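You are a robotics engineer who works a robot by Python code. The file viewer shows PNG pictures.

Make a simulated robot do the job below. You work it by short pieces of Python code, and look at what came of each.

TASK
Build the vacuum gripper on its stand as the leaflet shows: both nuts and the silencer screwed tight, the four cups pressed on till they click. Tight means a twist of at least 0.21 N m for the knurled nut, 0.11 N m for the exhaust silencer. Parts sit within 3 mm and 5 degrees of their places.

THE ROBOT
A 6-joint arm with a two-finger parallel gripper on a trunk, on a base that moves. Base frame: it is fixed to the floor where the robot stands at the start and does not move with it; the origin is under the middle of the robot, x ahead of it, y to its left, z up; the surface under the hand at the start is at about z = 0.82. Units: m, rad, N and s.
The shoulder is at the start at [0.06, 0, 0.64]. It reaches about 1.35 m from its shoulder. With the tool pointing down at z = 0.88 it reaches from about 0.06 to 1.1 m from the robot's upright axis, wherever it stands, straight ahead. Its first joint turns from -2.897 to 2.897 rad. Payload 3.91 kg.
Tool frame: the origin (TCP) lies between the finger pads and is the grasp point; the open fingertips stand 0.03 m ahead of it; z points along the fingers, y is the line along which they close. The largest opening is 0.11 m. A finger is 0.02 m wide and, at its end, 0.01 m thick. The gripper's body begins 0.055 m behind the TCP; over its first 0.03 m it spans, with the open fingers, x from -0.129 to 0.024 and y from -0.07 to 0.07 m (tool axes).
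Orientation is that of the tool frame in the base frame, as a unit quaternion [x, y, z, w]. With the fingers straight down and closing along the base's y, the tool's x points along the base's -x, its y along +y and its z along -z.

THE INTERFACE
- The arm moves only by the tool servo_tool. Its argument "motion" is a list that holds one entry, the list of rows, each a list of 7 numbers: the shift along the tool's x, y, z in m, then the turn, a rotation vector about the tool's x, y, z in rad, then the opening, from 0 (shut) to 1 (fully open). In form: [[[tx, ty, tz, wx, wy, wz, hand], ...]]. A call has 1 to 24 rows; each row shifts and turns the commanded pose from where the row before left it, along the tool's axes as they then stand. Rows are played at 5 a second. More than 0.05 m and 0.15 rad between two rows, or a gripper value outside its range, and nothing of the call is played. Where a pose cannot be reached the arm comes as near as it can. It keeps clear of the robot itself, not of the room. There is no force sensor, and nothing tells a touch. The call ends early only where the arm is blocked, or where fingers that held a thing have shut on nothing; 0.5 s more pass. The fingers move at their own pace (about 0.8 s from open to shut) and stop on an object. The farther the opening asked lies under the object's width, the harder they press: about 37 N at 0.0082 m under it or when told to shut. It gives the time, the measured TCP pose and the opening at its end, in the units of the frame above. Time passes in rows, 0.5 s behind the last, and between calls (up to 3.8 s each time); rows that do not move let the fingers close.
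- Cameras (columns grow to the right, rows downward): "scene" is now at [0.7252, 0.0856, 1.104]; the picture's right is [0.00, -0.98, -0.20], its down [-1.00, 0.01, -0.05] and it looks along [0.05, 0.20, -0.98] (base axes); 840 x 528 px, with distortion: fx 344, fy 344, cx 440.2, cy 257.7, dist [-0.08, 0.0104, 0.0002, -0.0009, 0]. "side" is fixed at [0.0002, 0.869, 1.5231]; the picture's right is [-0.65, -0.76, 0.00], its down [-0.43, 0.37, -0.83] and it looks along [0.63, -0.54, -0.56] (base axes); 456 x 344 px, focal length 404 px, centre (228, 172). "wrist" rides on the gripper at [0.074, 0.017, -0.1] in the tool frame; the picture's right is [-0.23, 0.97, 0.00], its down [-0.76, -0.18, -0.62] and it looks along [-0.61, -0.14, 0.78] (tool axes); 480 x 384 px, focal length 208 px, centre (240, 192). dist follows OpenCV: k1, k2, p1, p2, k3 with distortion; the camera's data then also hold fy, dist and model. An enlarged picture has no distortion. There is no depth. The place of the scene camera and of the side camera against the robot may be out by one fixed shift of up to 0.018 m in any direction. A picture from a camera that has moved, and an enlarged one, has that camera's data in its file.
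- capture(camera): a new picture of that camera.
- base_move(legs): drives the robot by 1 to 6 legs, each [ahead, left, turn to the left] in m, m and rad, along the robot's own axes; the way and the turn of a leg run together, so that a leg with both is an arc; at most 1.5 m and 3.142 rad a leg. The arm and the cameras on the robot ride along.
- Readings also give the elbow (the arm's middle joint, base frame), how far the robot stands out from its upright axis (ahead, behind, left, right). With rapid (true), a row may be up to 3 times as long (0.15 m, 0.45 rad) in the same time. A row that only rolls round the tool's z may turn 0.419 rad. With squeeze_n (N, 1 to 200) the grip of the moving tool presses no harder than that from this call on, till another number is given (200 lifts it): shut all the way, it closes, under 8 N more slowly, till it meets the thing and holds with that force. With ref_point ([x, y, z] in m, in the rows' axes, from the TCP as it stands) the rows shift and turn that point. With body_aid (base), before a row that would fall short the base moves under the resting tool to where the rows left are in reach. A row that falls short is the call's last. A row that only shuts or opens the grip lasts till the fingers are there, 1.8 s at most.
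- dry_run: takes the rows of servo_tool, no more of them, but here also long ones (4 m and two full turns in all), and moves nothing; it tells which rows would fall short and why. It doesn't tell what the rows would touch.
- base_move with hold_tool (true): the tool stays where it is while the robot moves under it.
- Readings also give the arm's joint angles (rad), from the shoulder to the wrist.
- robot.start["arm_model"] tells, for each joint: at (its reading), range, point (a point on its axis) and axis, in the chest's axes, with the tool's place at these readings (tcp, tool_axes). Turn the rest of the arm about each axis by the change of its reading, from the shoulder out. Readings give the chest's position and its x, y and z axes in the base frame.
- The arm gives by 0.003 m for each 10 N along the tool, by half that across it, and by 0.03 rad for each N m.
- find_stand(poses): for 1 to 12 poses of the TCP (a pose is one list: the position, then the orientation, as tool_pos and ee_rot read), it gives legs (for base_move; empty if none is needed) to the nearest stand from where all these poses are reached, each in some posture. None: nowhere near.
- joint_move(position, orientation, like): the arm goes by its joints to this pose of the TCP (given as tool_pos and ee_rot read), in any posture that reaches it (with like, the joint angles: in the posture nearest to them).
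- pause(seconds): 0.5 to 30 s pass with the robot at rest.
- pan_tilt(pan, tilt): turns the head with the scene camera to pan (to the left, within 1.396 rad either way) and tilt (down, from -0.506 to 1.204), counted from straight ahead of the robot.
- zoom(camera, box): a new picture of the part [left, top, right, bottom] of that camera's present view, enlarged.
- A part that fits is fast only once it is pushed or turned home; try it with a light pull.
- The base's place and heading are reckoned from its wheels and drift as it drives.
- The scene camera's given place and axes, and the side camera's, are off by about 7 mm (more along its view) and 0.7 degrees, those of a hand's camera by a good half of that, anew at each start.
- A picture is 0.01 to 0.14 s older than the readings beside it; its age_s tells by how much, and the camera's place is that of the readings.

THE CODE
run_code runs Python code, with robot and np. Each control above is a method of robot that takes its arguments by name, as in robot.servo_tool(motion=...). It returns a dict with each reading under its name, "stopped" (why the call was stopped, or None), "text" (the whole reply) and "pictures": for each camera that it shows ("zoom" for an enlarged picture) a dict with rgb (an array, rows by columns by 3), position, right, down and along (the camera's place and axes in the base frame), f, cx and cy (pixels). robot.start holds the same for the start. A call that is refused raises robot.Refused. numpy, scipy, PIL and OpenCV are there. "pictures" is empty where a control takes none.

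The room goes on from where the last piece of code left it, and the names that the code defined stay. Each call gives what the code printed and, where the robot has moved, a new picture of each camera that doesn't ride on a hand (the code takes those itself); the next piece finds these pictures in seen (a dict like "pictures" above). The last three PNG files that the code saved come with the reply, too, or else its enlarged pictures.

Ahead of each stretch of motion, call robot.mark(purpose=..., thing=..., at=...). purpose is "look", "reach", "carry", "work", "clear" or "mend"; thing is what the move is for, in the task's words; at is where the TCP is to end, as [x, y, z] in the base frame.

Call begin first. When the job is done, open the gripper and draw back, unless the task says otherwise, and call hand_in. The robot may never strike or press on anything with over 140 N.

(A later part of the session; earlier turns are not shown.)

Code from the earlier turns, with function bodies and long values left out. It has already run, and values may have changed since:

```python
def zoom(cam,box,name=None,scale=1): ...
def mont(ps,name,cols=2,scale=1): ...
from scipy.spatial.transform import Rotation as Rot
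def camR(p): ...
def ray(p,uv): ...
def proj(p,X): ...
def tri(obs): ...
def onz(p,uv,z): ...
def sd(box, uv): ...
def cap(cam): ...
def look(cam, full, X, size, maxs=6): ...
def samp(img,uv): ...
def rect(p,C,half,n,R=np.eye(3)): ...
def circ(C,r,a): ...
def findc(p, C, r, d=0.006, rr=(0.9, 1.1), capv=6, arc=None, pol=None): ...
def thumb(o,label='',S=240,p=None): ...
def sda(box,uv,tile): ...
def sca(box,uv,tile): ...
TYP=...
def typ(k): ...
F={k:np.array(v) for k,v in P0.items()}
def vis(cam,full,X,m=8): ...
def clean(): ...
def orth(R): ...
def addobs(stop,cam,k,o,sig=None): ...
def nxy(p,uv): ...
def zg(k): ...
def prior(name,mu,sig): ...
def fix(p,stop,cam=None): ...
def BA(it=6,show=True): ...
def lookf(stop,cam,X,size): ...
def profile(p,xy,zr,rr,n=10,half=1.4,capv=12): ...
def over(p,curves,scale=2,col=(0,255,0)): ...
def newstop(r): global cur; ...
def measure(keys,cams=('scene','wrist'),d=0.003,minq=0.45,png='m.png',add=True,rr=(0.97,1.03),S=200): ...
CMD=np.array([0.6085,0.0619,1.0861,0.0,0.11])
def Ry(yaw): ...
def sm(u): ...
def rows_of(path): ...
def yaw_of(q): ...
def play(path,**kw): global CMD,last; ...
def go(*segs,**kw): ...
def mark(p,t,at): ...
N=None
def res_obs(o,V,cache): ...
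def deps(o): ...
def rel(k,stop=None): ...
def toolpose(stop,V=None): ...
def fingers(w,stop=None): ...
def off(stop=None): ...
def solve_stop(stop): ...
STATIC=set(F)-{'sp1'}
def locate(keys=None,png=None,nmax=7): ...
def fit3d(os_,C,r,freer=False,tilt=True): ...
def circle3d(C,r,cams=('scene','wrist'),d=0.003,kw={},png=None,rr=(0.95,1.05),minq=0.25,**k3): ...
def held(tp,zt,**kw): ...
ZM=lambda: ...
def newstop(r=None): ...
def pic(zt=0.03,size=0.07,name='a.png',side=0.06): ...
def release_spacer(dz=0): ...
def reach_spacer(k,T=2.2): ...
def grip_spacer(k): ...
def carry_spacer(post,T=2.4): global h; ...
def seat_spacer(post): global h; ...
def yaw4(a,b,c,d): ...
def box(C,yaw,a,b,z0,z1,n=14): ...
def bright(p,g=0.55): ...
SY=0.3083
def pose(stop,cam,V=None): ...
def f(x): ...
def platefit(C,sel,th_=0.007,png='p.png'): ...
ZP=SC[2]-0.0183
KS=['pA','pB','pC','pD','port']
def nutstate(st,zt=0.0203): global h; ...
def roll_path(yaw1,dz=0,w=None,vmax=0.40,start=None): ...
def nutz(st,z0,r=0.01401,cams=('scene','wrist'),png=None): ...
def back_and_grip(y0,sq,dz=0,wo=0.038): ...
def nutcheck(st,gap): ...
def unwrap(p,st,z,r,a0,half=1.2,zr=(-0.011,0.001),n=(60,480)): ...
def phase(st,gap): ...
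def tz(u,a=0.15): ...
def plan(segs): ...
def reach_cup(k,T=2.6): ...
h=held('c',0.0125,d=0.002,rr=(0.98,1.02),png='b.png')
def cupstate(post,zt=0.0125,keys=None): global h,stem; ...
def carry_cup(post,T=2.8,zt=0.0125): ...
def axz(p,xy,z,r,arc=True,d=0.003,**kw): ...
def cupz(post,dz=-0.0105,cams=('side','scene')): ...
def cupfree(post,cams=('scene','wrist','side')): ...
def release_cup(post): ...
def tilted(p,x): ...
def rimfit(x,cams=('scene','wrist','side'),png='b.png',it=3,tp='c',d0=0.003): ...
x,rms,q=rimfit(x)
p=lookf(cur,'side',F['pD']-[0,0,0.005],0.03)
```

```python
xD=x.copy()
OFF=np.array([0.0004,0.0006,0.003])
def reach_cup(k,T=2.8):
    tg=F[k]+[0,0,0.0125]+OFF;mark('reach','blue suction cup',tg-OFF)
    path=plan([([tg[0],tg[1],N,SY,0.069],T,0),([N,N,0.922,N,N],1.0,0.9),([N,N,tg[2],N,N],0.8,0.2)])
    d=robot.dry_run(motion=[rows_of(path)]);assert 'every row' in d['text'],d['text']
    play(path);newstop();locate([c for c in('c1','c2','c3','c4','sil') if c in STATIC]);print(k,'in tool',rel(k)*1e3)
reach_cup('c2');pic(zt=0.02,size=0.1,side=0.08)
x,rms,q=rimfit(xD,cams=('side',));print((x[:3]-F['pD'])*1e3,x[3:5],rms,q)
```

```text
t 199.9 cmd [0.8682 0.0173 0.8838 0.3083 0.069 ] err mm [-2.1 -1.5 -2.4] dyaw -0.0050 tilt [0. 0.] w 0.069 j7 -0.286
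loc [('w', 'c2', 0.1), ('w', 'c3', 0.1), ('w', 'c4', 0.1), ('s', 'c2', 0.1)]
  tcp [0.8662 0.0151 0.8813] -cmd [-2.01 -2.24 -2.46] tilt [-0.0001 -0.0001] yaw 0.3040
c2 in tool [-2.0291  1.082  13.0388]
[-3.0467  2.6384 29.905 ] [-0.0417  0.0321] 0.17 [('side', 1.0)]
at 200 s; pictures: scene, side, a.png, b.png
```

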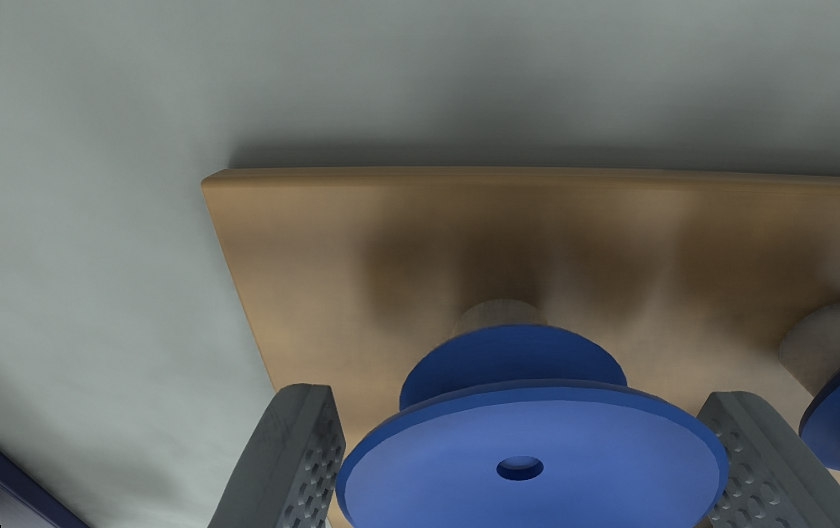

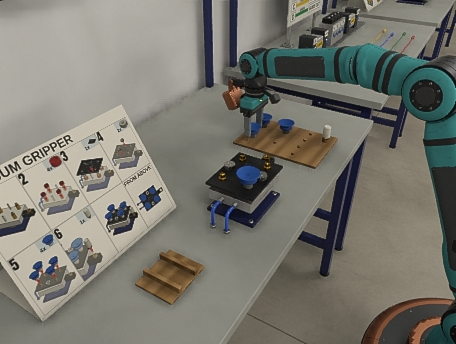

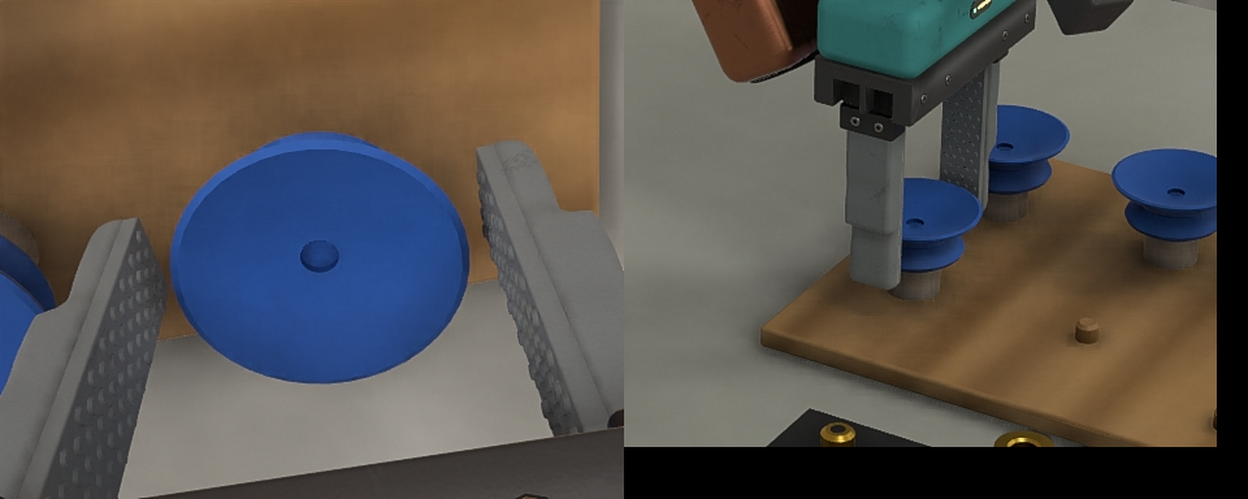

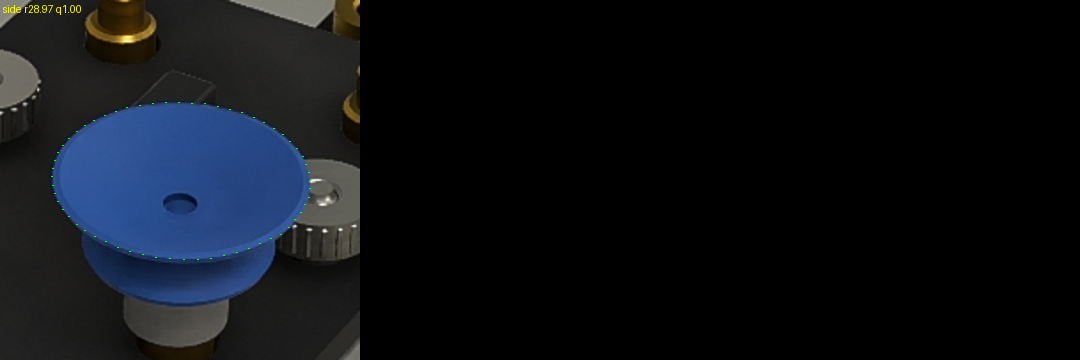

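```python
def grip_cup(k):
    e=np.linalg.norm(rel(k)[:2]);tg=F[k]+off();STATIC.discard(k)
    if e>0.0012: go(([tg[0],tg[1],N,N,0.065],0.2,0),([N]*5,0.2,0),([N,N,N,N,0.0],0.2,0),squeeze_n=20)
    else: go(([N,N,N,N,0.0],0.2,0),squeeze_n=20)
    assert 0.054<last['width']<0.059
grip_cup('c2');OFF=np.array([0.0003,0.0008,0.0035])
carry_cup('pC',2.6,0.013);pic(zt=0.04,size=0.12,side=0.08)
```

```text
t 201.3 cmd [0.8698 0.0189 0.8838 0.3083 0.    ] err mm [-2.7 -1.6 -2.1] dyaw -0.0053 tilt [-0.0043  0.0014] w 0.0565 j7 -0.283
t 205.7 cmd [0.6477 0.3375 0.9949 0.3083 0.    ] err mm [-1.3  0.8 -0.5] dyaw -0.0053 tilt [-0.002  -0.0003] w 0.0565 j7 0.218
loc [('w', 'pA', 0.2), ('w', 'pB', 0.2), ('w', 'port', 0.2)]
  tcp [0.6479 0.3381 0.9926] -cmd [ 0.24  0.6  -2.35] tilt [-0.0033 -0.0012] yaw 0.3039
held [0.6481 0.3382 0.9793] in tool [-0.29  0.04 13.26] lean [ 0.002  -0.0029] rms 0.29 [('scene', 0.42), ('wrist', 0.8)]
    scene stem foot - post [0.82 1.68 5.89] r 11.93 q 0.83
    side stem foot - post [0.91 1.54 5.89] r 12.13 q 0.96
   rim-based stem - post top [0.69 1.62 5.89]
at 206 s; pictures: scene, side, a.png
```

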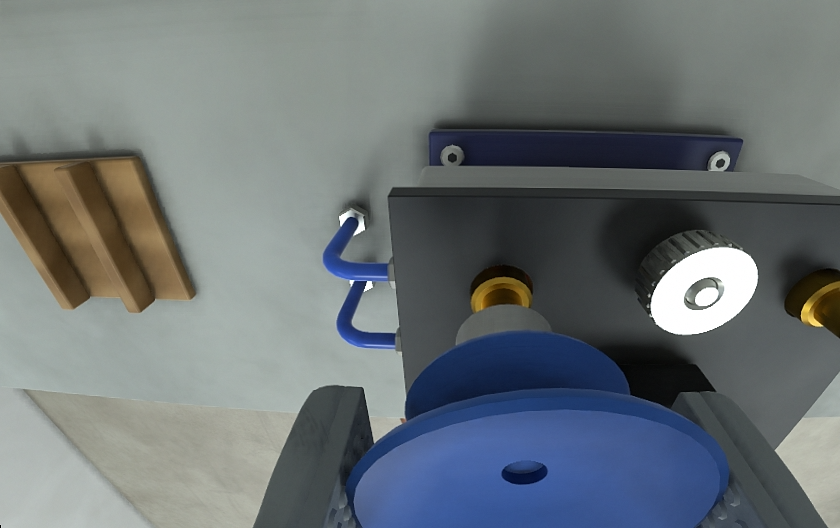

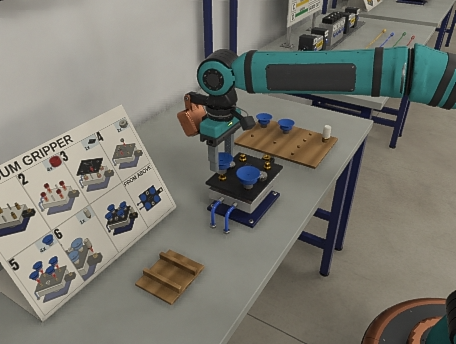

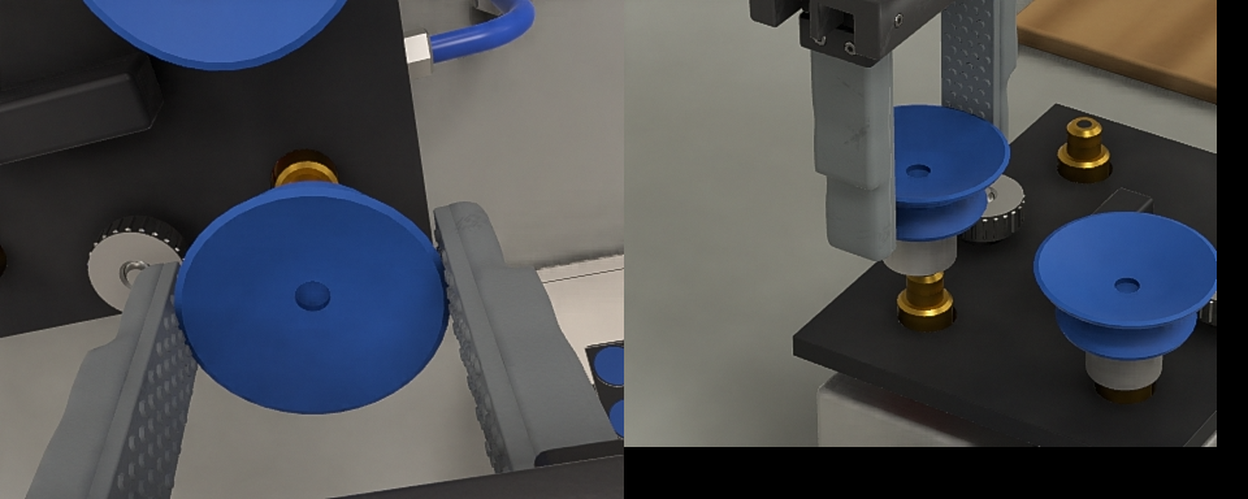

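```python
def cupstate(post,zt=0.0125):
    global h,stem
    newstop();locate([k for k in KS if k in STATIC]);t,R=toolpose(cur)
    h,rms,q=rimfit(np.r_[t+R@[0,0,zt],0,0,0.029],png=None)
    n=np.array([h[3],h[4],1]);stem=h[:3]-0.039*n/np.linalg.norm(n)
    print('   rim in tool',(rel(h[:3])*1e3).round(2),'rim-post',((h[:3]-F[post])*1e3).round(2),'lean',h[3:5],'stem-post',((stem-F[post])*1e3).round(2),rms,q)
OFF=off().copy();STATIC.discard('pC')
z_seat=CMD[2]+F['pC'][2]-stem[2]-0.0113
tg=CMD[:3]+(F['pC']-stem);tg[2]=z_seat+0.001
mark('carry','blue suction cup',tg-OFF)
go(([tg[0],tg[1],N,N,N],0.4,0),([N,N,tg[2],N,N],1.2,0.3),squeeze_n=40)
cupstate('pC',0.013);pic(zt=0.04,size=0.12,side=0.06)
```

```text
t 207.3 cmd [0.647  0.3359 0.9788 0.3083 0.    ] err mm [-0.5  1.   2.2] dyaw -0.0030 tilt [-0.0009  0.0059] w 0.0557 j7 0.215
loc [('w', 'pA', 0.2), ('w', 'pB', 0.2), ('w', 'port', 0.1)]
  tcp [0.6466 0.3361 0.981 ] -cmd [-0.33  0.2   2.23] tilt [0.0001 0.0027] yaw 0.3041
   rim in tool [-0.3   0.05 13.3 ] rim-post [-0.45 -0.45 33.24] lean [-0.012  -0.0121] stem-post [ 0.02  0.03 -5.75] 0.29 [('scene', 0.44), ('wrist', 0.77), ('side', 0.58)]
at 207 s; pictures: scene, side, a.png
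```

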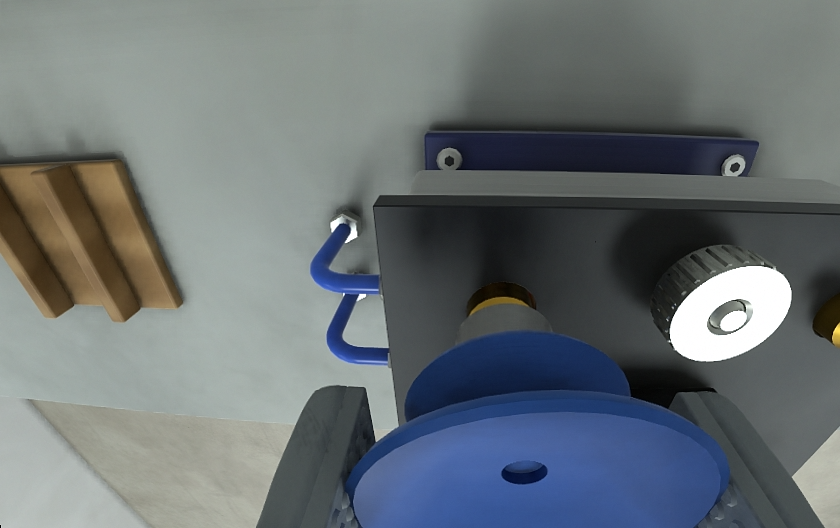

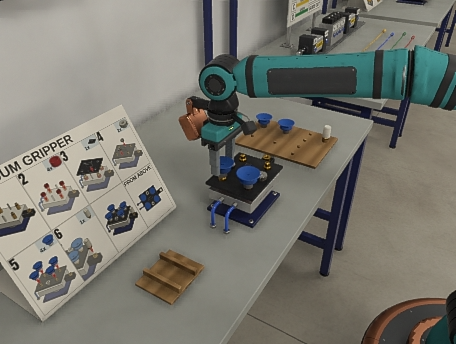

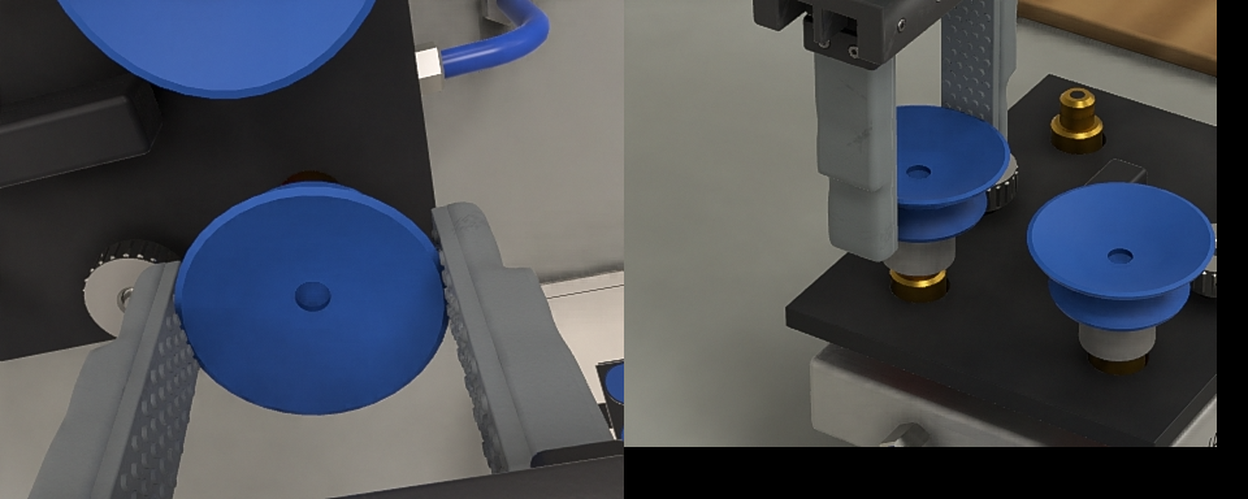

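```python
mark('work','blue suction cup',[F['pC'][0],F['pC'][1],0.9755])
go(([CMD[0]+0.0005,CMD[1]+0.0005,N,N,N],0.2,0),([N,N,z_seat-0.0105,N,N],1.0,0.2))
cupstate('pC',0.013);cupz('pC')
go(([N,N,z_seat-0.0165,N,N],0.6,0),squeeze_n=50)
cupstate('pC',0.013);cupz('pC');pic(zt=0.04,size=0.12,side=0.06)
```

```text
t 208.4 cmd [0.6475 0.3364 0.9673 0.3083 0.    ] err mm [-0.4  0.6  9.1] dyaw -0.0030 tilt [0.0014 0.0043] w 0.0557 j7 0.216
loc [('w', 'pA', 0.2), ('w', 'pB', 0.2), ('w', 'port', 0.1)]
  tcp [0.6463 0.336  0.9757] -cmd [-1.14 -0.33  8.46] tilt [0.0027 0.0027] yaw 0.3036
   rim in tool [-0.29  0.04 13.27] rim-post [-0.74 -0.49 28.  ] lean [-0.0213 -0.0141] stem-post [  0.1    0.06 -10.99] 0.28 [('scene', 0.47), ('wrist', 0.76), ('side', 0.57)]
    pC side foot -11.13 (q1.00 e0.12) | side bellows -11.29 (q0.68 e0.48) | side rim -11.61 (q0.47 e0.67) | scene foot -10.87 (q0.97 e0.03)
t 209.4 cmd [0.6475 0.3364 0.9613 0.3083 0.    ] err mm [-1.6  0.3 14. ] dyaw -0.0030 tilt [0.0053 0.0049] w 0.056 j7 0.215
loc [('w', 'pA', 0.2), ('w', 'pB', 0.2), ('w', 'port', 0.2)]
  tcp [0.6461 0.3359 0.9748] -cmd [-1.39 -0.5  13.51] tilt [0.0049 0.0056] yaw 0.3041
   rim in tool [-0.43  0.05 12.39] rim-post [-0.83 -0.56 27.93] lean [-0.0246 -0.0154] stem-post [  0.13   0.04 -11.06] 0.27 [('scene', 0.43), ('wrist', 0.82), ('side', 0.57)]
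    pC side foot -11.15 (q0.99 e0.13) | side bellows -11.32 (q0.68 e0.61) | side rim -11.57 (q0.49 e0.77) | scene foot -10.85 (q0.97 e0.03)
at 209 s; pictures: scene, side, a.png
```

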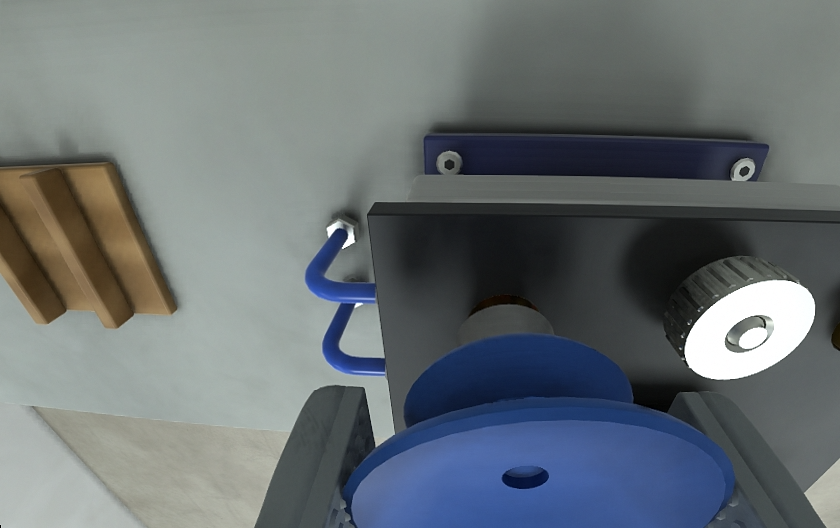

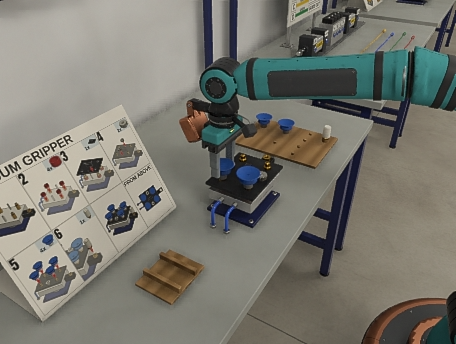

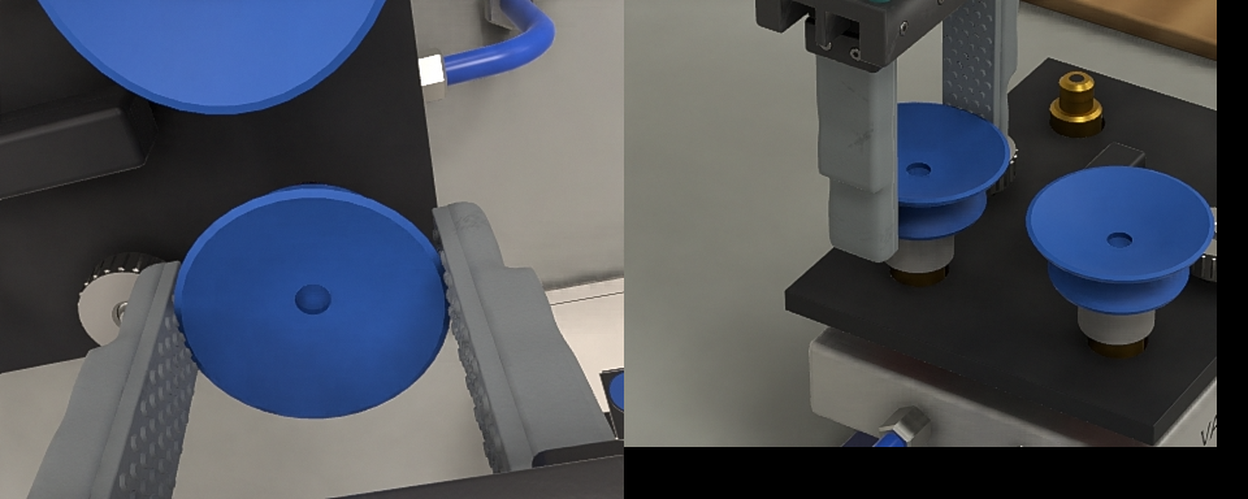

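```python
go(([CMD[0]+0.0003,N,z_seat-0.002,N,N],0.6,0))
cupstate('pC',0.0124);pic(zt=0.04,size=0.12,side=0.06)
```

```text
t 210.2 cmd [0.6478 0.3364 0.9758 0.3083 0.    ] err mm [-1.7  0.3 -0.1] dyaw -0.0030 tilt [-0.0059 -0.0009] w 0.0556 j7 0.215
loc [('w', 'pA', 0.2), ('w', 'pB', 0.2), ('w', 'port', 0.1)]
  tcp [0.6466 0.3362 0.9741] -cmd [-1.2  -0.21 -1.65] tilt [-0.0047  0.0005] yaw 0.3043
   rim in tool [-0.52  0.05 11.68] rim-post [-0.36 -0.32 27.98] lean [-0.011  -0.0095] stem-post [  0.06   0.05 -11.02] 0.28 [('scene', 0.47), ('wrist', 0.82), ('side', 0.56)]
at 210 s; pictures: scene, side, a.png
```

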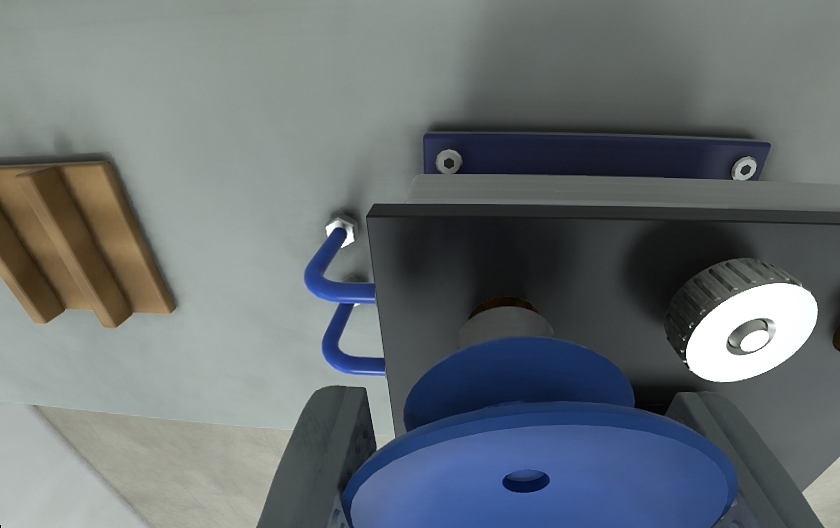

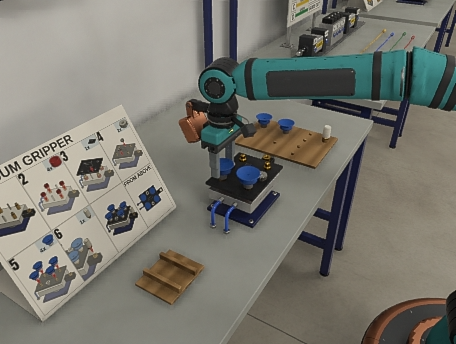

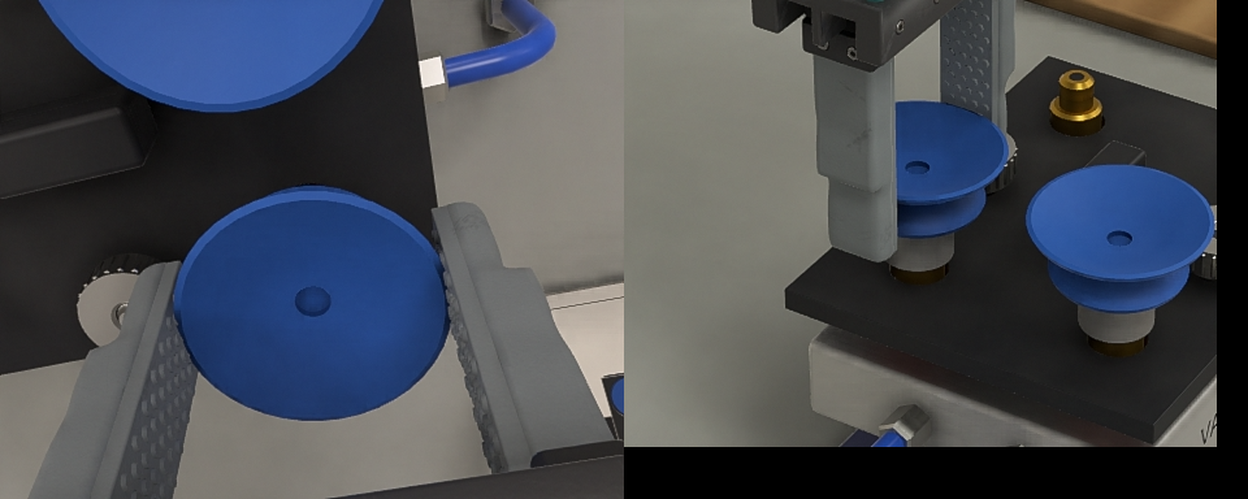

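```python
go(([CMD[0]+0.0004,N,CMD[2]+0.0028,N,N],0.4,0),squeeze_n=10)
cupstate('pC',0.0117)
assert stem[2]-F['pC'][2]<-0.0107 and np.hypot(*h[3:5])<0.035
def release_cup(post):
    mark('clear','blue suction cup',[CMD[0],CMD[1],1.01])
    go(([N,N,CMD[2]-0.0015,N,0.069],0.2,0),([N]*5,0.4,0),([N,N,1.012,N,N],0.6,0),squeeze_n=20) if False else go(([N,N,N,N,0.069],0.2,0),([N,N,1.012,N,N],0.6,0))
    newstop();locate([k for k in KS if k in STATIC]);return cupfree(post)
def cupfree(post,cams=('scene','wrist','side')):
    x,rms,q=rimfit(np.r_[F[post]+[0,0,0.028],0,0,0.029],cams=cams)
    print('cup on',post,'rim - post',((x[:3]-F[post])*1e3).round(2),'foot %.2f'%((x[2]-F[post][2]-0.039)*1e3),'lean',x[3:5],'deg %.1f'%np.degrees(np.hypot(*x[3:5])),rms,q);return x
xC=release_cup('pC')
```

```text
t 210.9 cmd [0.6482 0.3364 0.9786 0.3083 0.    ] err mm [-1.9  0.3 -2.9] dyaw -0.0030 tilt [-0.0043  0.0014] w 0.0567 j7 0.215
loc [('w', 'pA', 0.2), ('w', 'pB', 0.2), ('w', 'port', 0.1)]
  tcp [0.6467 0.3362 0.9741] -cmd [-1.49 -0.21 -4.46] tilt [-0.0019  0.0018] yaw 0.3043
   rim in tool [-0.51  0.05 11.69] rim-post [-0.23 -0.3  27.96] lean [-0.0073 -0.009 ] stem-post [  0.06   0.05 -11.03] 0.3 [('scene', 0.53), ('wrist', 0.9), ('side', 0.59)]
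t 212.2 cmd [0.6482 0.3364 1.012  0.3083 0.069 ] err mm [-1.9 -2.  -1.2] dyaw -0.0030 tilt [0.0014 0.0043] w 0.0687 j7 0.215
loc [('w', 'pA', 0.2), ('w', 'pB', 0.2), ('w', 'port', 0.1), ('s', 'pA', 0.4)]
  tcp [0.6473 0.3359 1.0091] -cmd [-0.92 -0.5  -2.89] tilt [0.002  0.0036] yaw 0.3046
cup on pC rim - post [-0.1  -0.27 28.1 ] foot -10.90 lean [-0.0018 -0.0062] deg 0.4 0.24 [('scene', 0.97), ('wrist', 1.0), ('side', 0.77)]
at 212 s; pictures: scene, side, b.png
```

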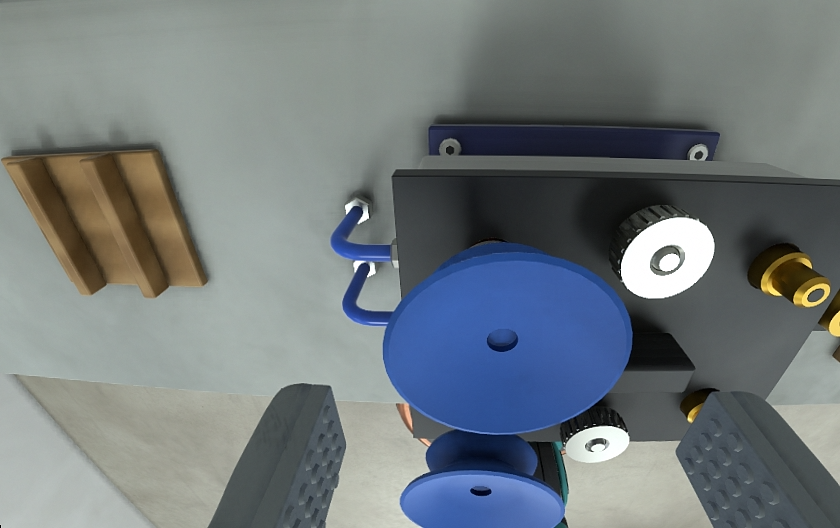

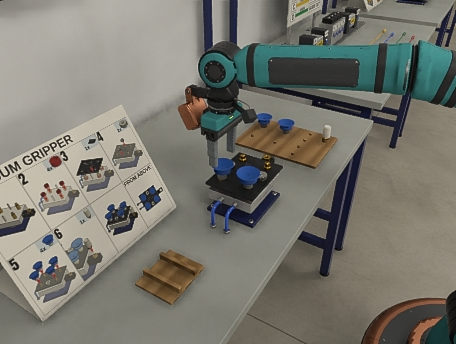

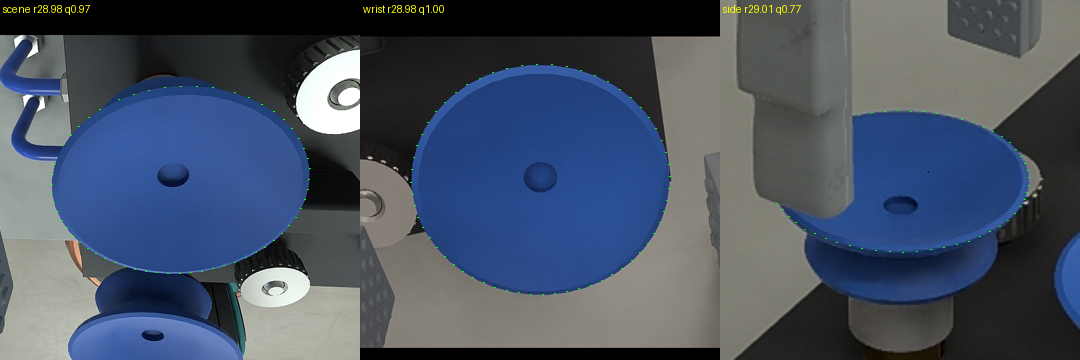

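```python
OFF=np.array([0.0007,0.0008,0.0025])
tg=np.r_[(xD[:2]+F['pD'][:2])/2,xD[2]+0.0125]+OFF
mark('mend','blue suction cup',tg-OFF)
go(([tg[0],tg[1],N,N,N],1.0,0),([N,N,tg[2],N,N],0.8,0.2))
cupstate('pD',0.0125);pic(zt=0.03,size=0.12,side=0.06)
```

```text
t 214.1 cmd [0.5769 0.3156 0.9779 0.3083 0.069 ] err mm [-0.9  0.2 -1.6] dyaw -0.0030 tilt [0.0014 0.0043] w 0.0687 j7 0.244
loc [('w', 'pB', 0.1), ('w', 'port', 0.1)]
  tcp [0.576  0.3159 0.9767] -cmd [-0.84  0.36 -1.21] tilt [0.0012 0.0037] yaw 0.3043
   rim in tool [ 0.88 -0.32 13.55] rim-post [-1.59  1.17 28.65] lean [-0.0442  0.028 ] stem-post [  0.14   0.08 -10.3 ] 0.33 [('scene', 0.6), ('wrist', 0.94), ('side', 0.61)]
at 214 s; pictures: scene, side, a.png
```

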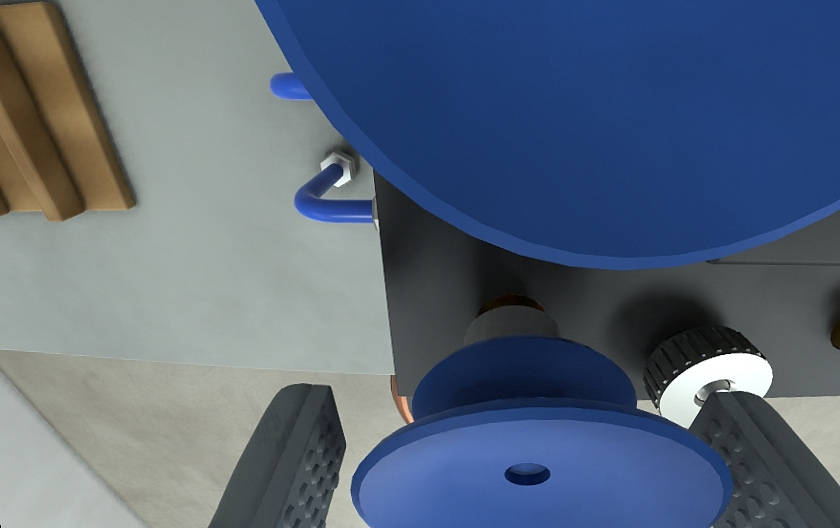

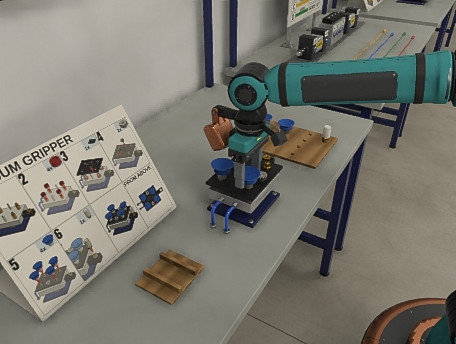

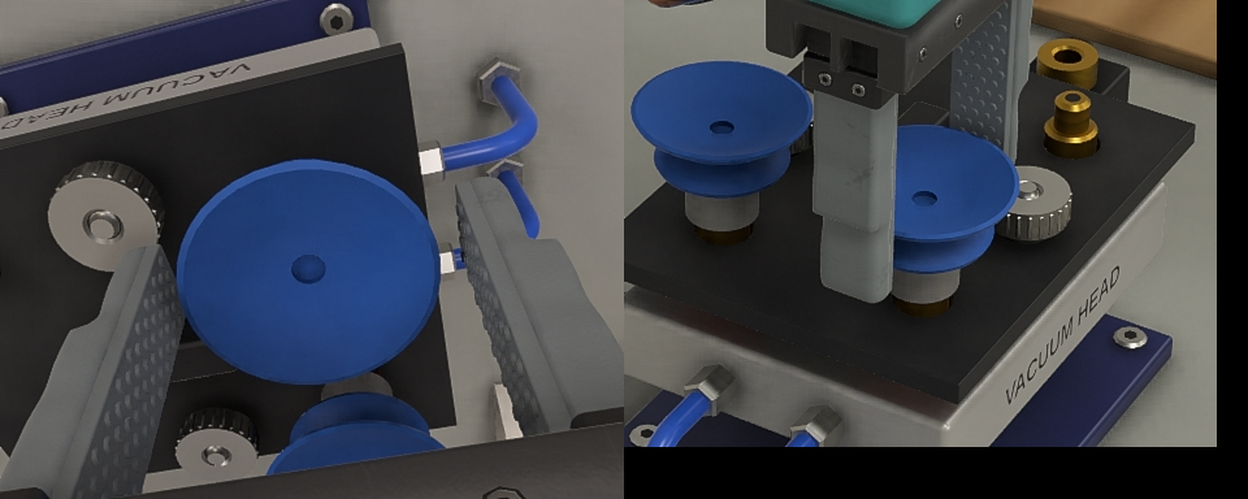

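```python
z0=CMD[2]
go(([N,N,N,N,0.0],0.2,0),([CMD[0]+0.0017,CMD[1]-0.0014,N,N,N],0.4,0),([CMD[0]+0.0023,CMD[1]-0.0010,z0-0.012,N,N],0.8,0.2),squeeze_n=45)
cupstate('pD',0.0135)
go(([CMD[0]-0.0004,CMD[1]-0.0003,z0-0.0015,N,N],0.6,0))
cupstate('pD',0.0135);pic(zt=0.03,size=0.12,side=0.06)
```

```text
t 215.9 cmd [0.5792 0.3146 0.9659 0.3083 0.    ] err mm [-1.6  0.6 10. ] dyaw -0.0050 tilt [-0.0047  0.0175] w 0.0555 j7 0.234
loc [('w', 'pB', 0.2), ('w', 'port', 0.1)]
  tcp [0.5771 0.315  0.976 ] -cmd [-2.04  0.46 10.1 ] tilt [-0.0049  0.018 ] yaw 0.3037
   rim in tool [ 0.85  0.12 13.39] rim-post [-0.67  0.89 28.13] lean [-0.0282  0.0222] stem-post [  0.43   0.02 -10.84] 0.3 [('scene', 0.46), ('wrist', 0.78), ('side', 0.54)]
t 216.7 cmd [0.5788 0.3143 0.9764 0.3083 0.    ] err mm [-0.8  1.  -0.6] dyaw -0.0049 tilt [-0.0129  0.0183] w 0.0555 j7 0.232
loc [('w', 'pB', 0.2), ('w', 'port', 0.1)]
  tcp [0.5775 0.3153 0.9761] -cmd [-1.25  1.   -0.28] tilt [-0.0108  0.0172] yaw 0.3042
   rim in tool [ 0.82  0.12 13.38] rim-post [-0.34  1.13 28.27] lean [-0.0122  0.0252] stem-post [  0.14   0.14 -10.71] 0.3 [('scene', 0.46), ('wrist', 0.77), ('side', 0.55)]
at 217 s; pictures: scene, side, a.png
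```

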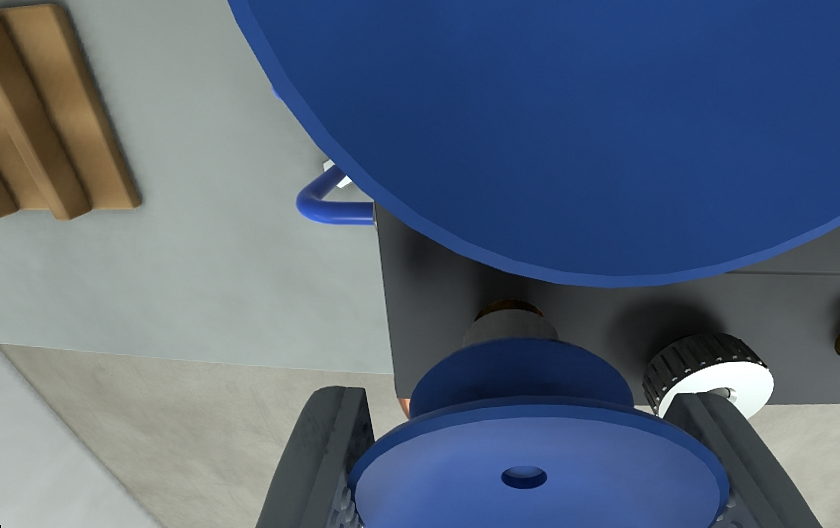

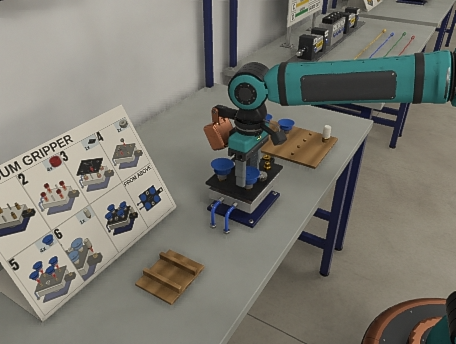

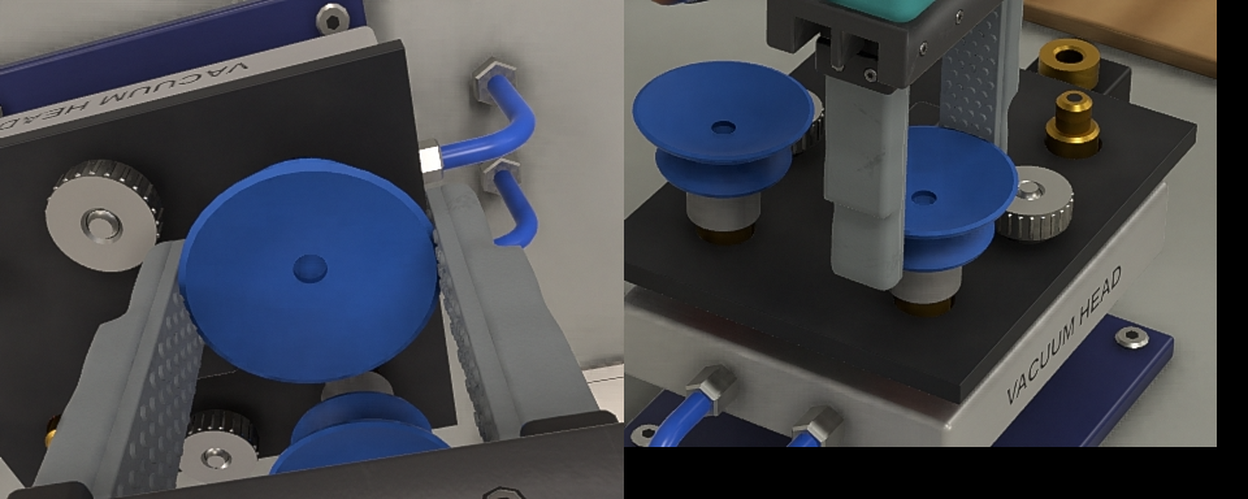

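```python
go(([N]*5,0.2,0),([N,N,CMD[2]+0.0035,N,N],0.4,0),squeeze_n=8)
cupstate('pD',0.0134)
assert stem[2]-F['pD'][2]<-0.0105 and np.hypot(*h[3:5])<0.04
xD=release_cup('pD')
```

```text
t 217.5 cmd [0.5788 0.3143 0.9799 0.3083 0.    ] err mm [-0.8  1.  -4. ] dyaw -0.0030 tilt [-0.0006  0.004 ] w 0.0567 j7 0.241
loc [('w', 'pB', 0.2), ('w', 'port', 0.1)]
  tcp [0.5776 0.3153 0.9756] -cmd [-1.13  1.03 -4.23] tilt [-0.0037  0.0059] yaw 0.3039
   rim in tool [ 0.87  0.17 13.12] rim-post [-0.18  1.04 28.08] lean [-0.0043  0.0296] stem-post [ -0.01  -0.12 -10.91] 0.26 [('scene', 0.54), ('wrist', 0.84), ('side', 0.57)]
t 219.0 cmd [0.5788 0.3143 1.012  0.3083 0.069 ] err mm [-0.4  0.4 -1.1] dyaw -0.0030 tilt [-0.0003  0.002 ] w 0.0686 j7 0.243
loc [('w', 'pB', 0.2), ('w', 'port', 0.1), ('s', 'pB', 0.4)]
  tcp [0.5783 0.3145 1.0098] -cmd [-0.45  0.25 -2.16] tilt [0.0002 0.0029] yaw 0.3036
cup on pD rim - post [-0.4   0.75 28.17] foot -10.83 lean [-0.0104  0.0242] deg 1.5 0.27 [('scene', 0.97), ('wrist', 1.0), ('side', 0.75)]
at 219 s; pictures: scene, side, b.png
```

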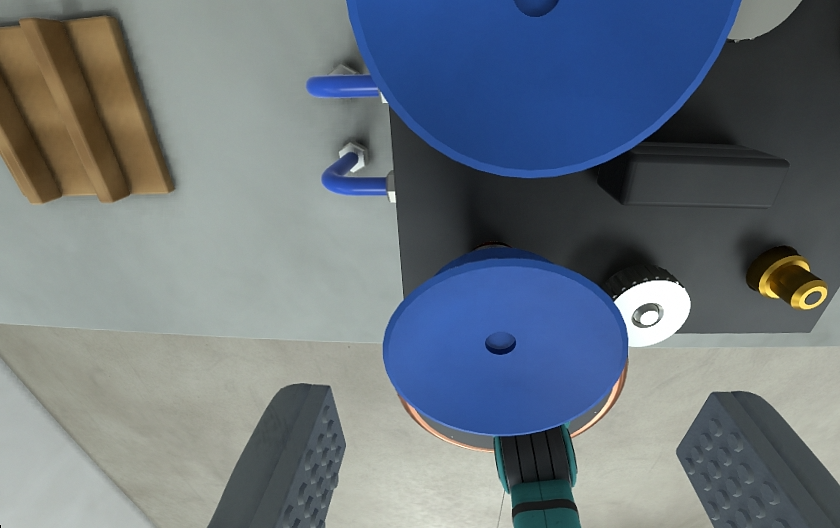

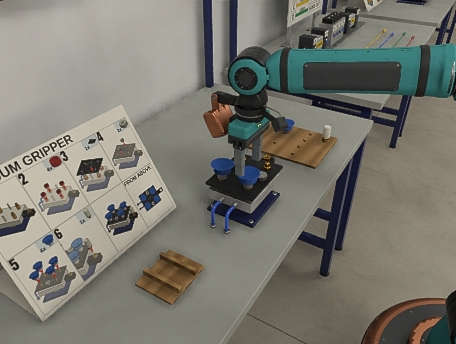

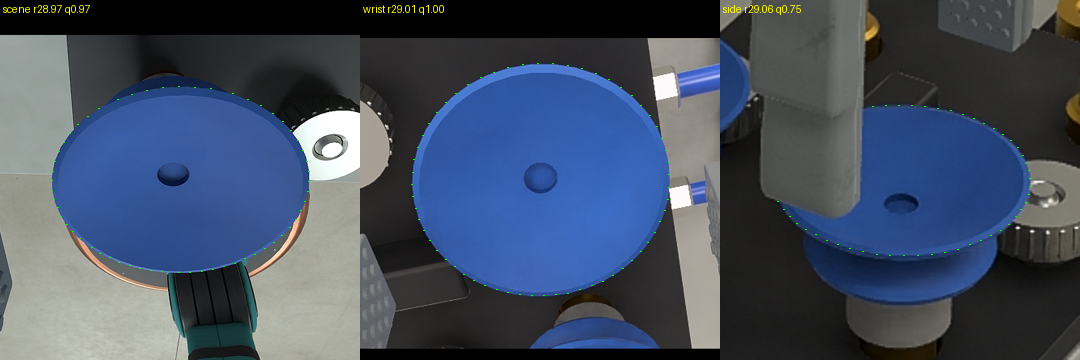

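```python
for k,s in(('nA@','sA'),('nB@','sB')):
    F[k]=np.r_[F[s][:2],ZP+0.01486];prior('xy_'+k,F[k][:2],0.00005);prior(zg(k),[F[k][2]],0.00005);STATIC.add(k);KS.append(k)
OFF=np.array([0.001,0.001,0.0025])
reach_cup('c3',3.0);pic(zt=0.02,size=0.1,side=0.08)
```

```text
t 223.9 cmd [ 0.8137 -0.089   0.8833  0.3083  0.069 ] err mm [-0.7  1.2 -1.4] dyaw 0.0029 tilt [ 0.0003 -0.002 ] w 0.0686 j7 -0.428
loc [('w', 'c3', 0.1)]
  tcp [ 0.812  -0.0886  0.8811] -cmd [-1.67  0.41 -2.11] tilt [ 0.0002 -0.0021] yaw 0.3112
c3 in tool [-0.2152 -1.5212 12.8921]
at 224 s; pictures: scene, side, a.png
```

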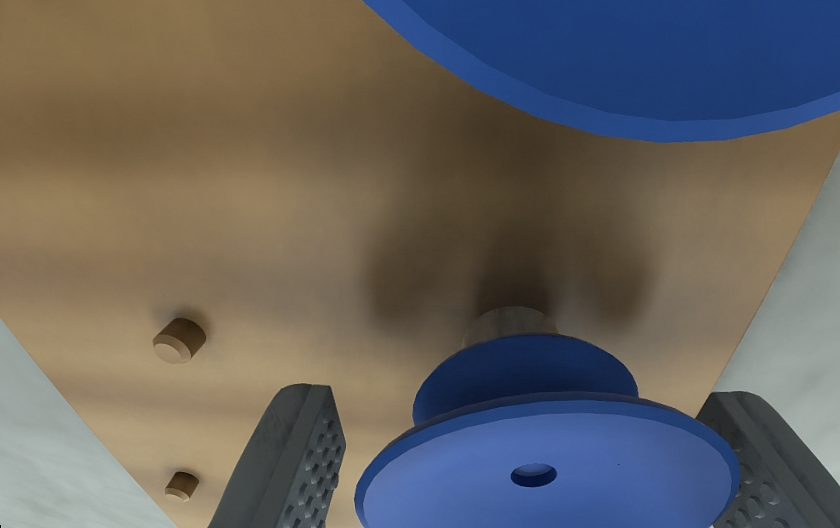

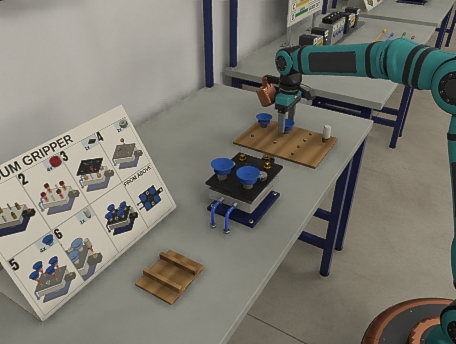

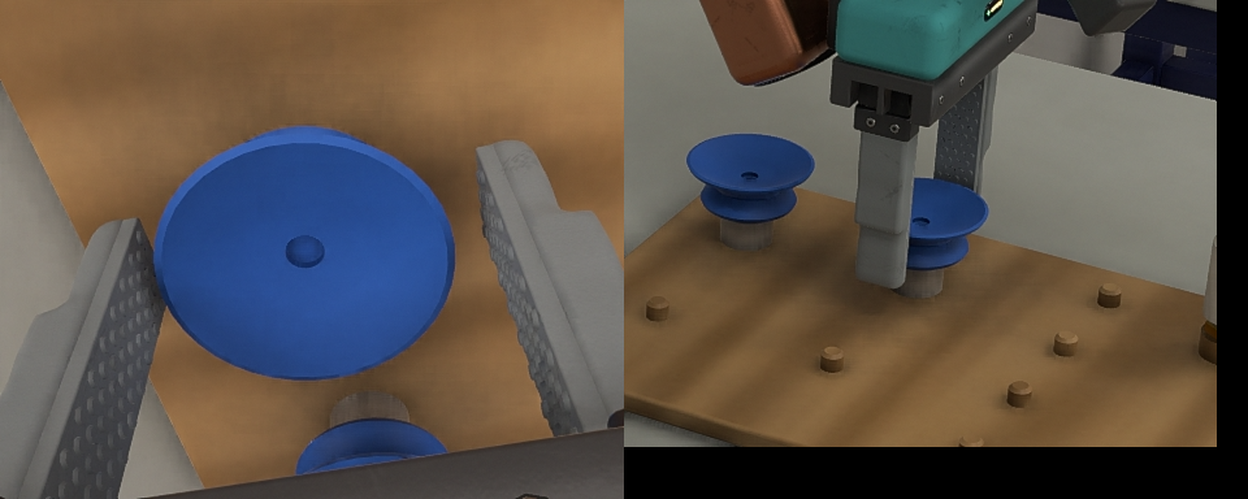

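```python
grip_cup('c3');OFF=np.array([-0.0002,0.0,0.0025])
carry_cup('pB',2.6,0.013);pic(zt=0.04,size=0.12,side=0.08)
```

```text
t 225.2 cmd [ 0.8144 -0.0904  0.8833  0.3083  0.    ] err mm [-2.3  1.2 -0.7] dyaw 0.0029 tilt [-0.002  -0.0003] w 0.0564 j7 -0.431
t 230.0 cmd [0.6083 0.2152 0.9939 0.3083 0.    ] err mm [-1.1 -0.9 -3.3] dyaw 0.0029 tilt [-0.002  -0.0003] w 0.0564 j7 0.063
loc [('w', 'pA', 0.2), ('w', 'nB@', 0.2), ('s', 'port', 0.1), ('s', 'nB@', 0.2)]
  tcp [0.6068 0.2141 0.9898] -cmd [-1.46 -1.1  -4.15] tilt [-0.0029 -0.0013] yaw 0.3109
   rim in tool [ 0.24  0.07 13.28] rim-post [-1.94 -1.12 42.07] lean [-0.0028 -0.0008] stem-post [-1.83 -1.09  3.07] 0.27 [('scene', 0.48), ('wrist', 0.77), ('side', 0.62)]
at 230 s; pictures: scene, side, a.png
```

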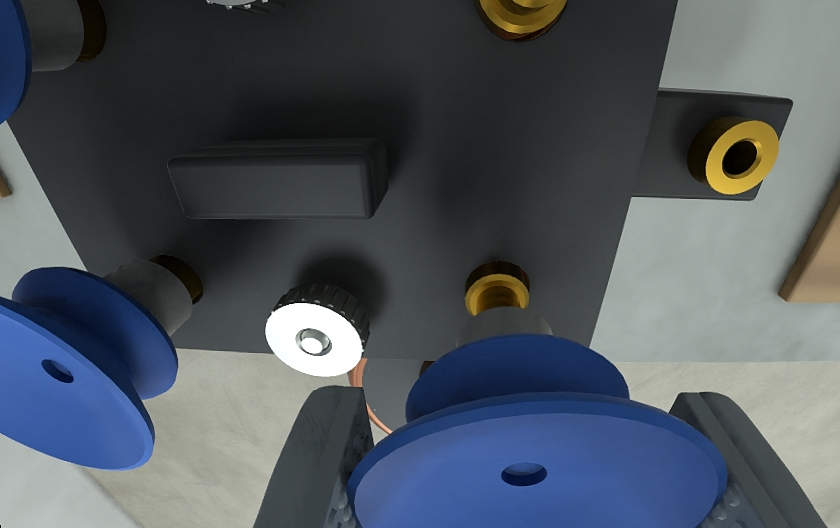

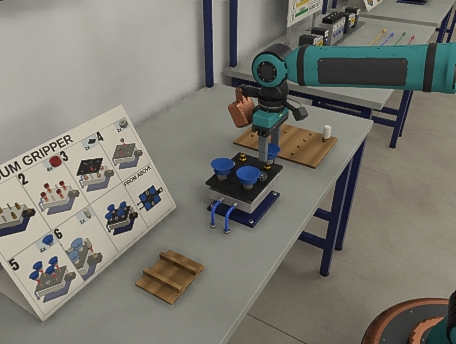

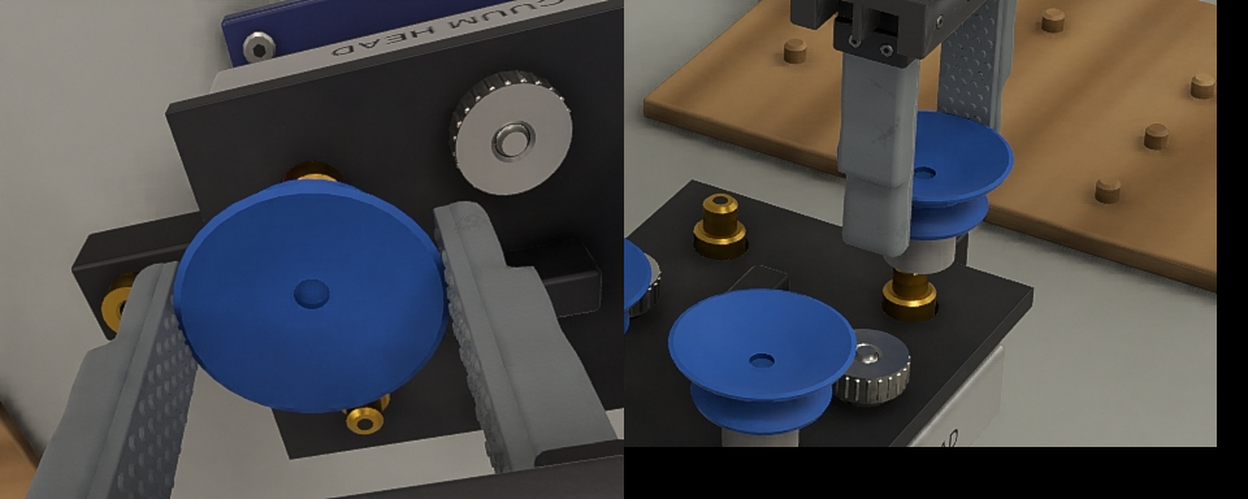

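```python
def press_cup(post):
    global zt_,z_n
    STATIC.discard(post);zt_=rel(h[:3])[2];z_n=F[post][2]+0.028+zt_+0.0025
    tg=CMD[:3]+(F[post]-stem)
    mark('work','blue suction cup',[F[post][0],F[post][1],z_n-0.0025])
    go(([tg[0],tg[1],N,N,N],0.4,0),([N,N,z_n+0.003,N,N],1.0,0),([tg[0]+0.0008,tg[1]+0.0003,z_n-0.012,N,N],1.0,0.4),squeeze_n=45)
    cupstate(post,zt_)
press_cup('pB');pic(zt=0.04,size=0.12,side=0.06)
```

```text
t 232.2 cmd [0.6109 0.2166 0.9662 0.3083 0.    ] err mm [-2.4 -2.1  9.4] dyaw 0.0029 tilt [-0.002  -0.0003] w 0.0556 j7 0.065
loc [('w', 'pA', 0.2), ('w', 'nB@', 0.2), ('s', 'port', 0.1), ('s', 'nB@', 0.1)]
  tcp [0.609  0.2154 0.9756] -cmd [-1.9  -1.17  9.37] tilt [-0.0014 -0.0011] yaw 0.3110
   rim in tool [ 0.23  0.06 13.26] rim-post [ 0.28  0.19 27.89] lean [0.0043 0.0015] stem-post [  0.11   0.13 -11.11] 0.29 [('scene', 0.48), ('wrist', 0.71), ('side', 0.65)]
at 232 s; pictures: scene, side, a.png
```

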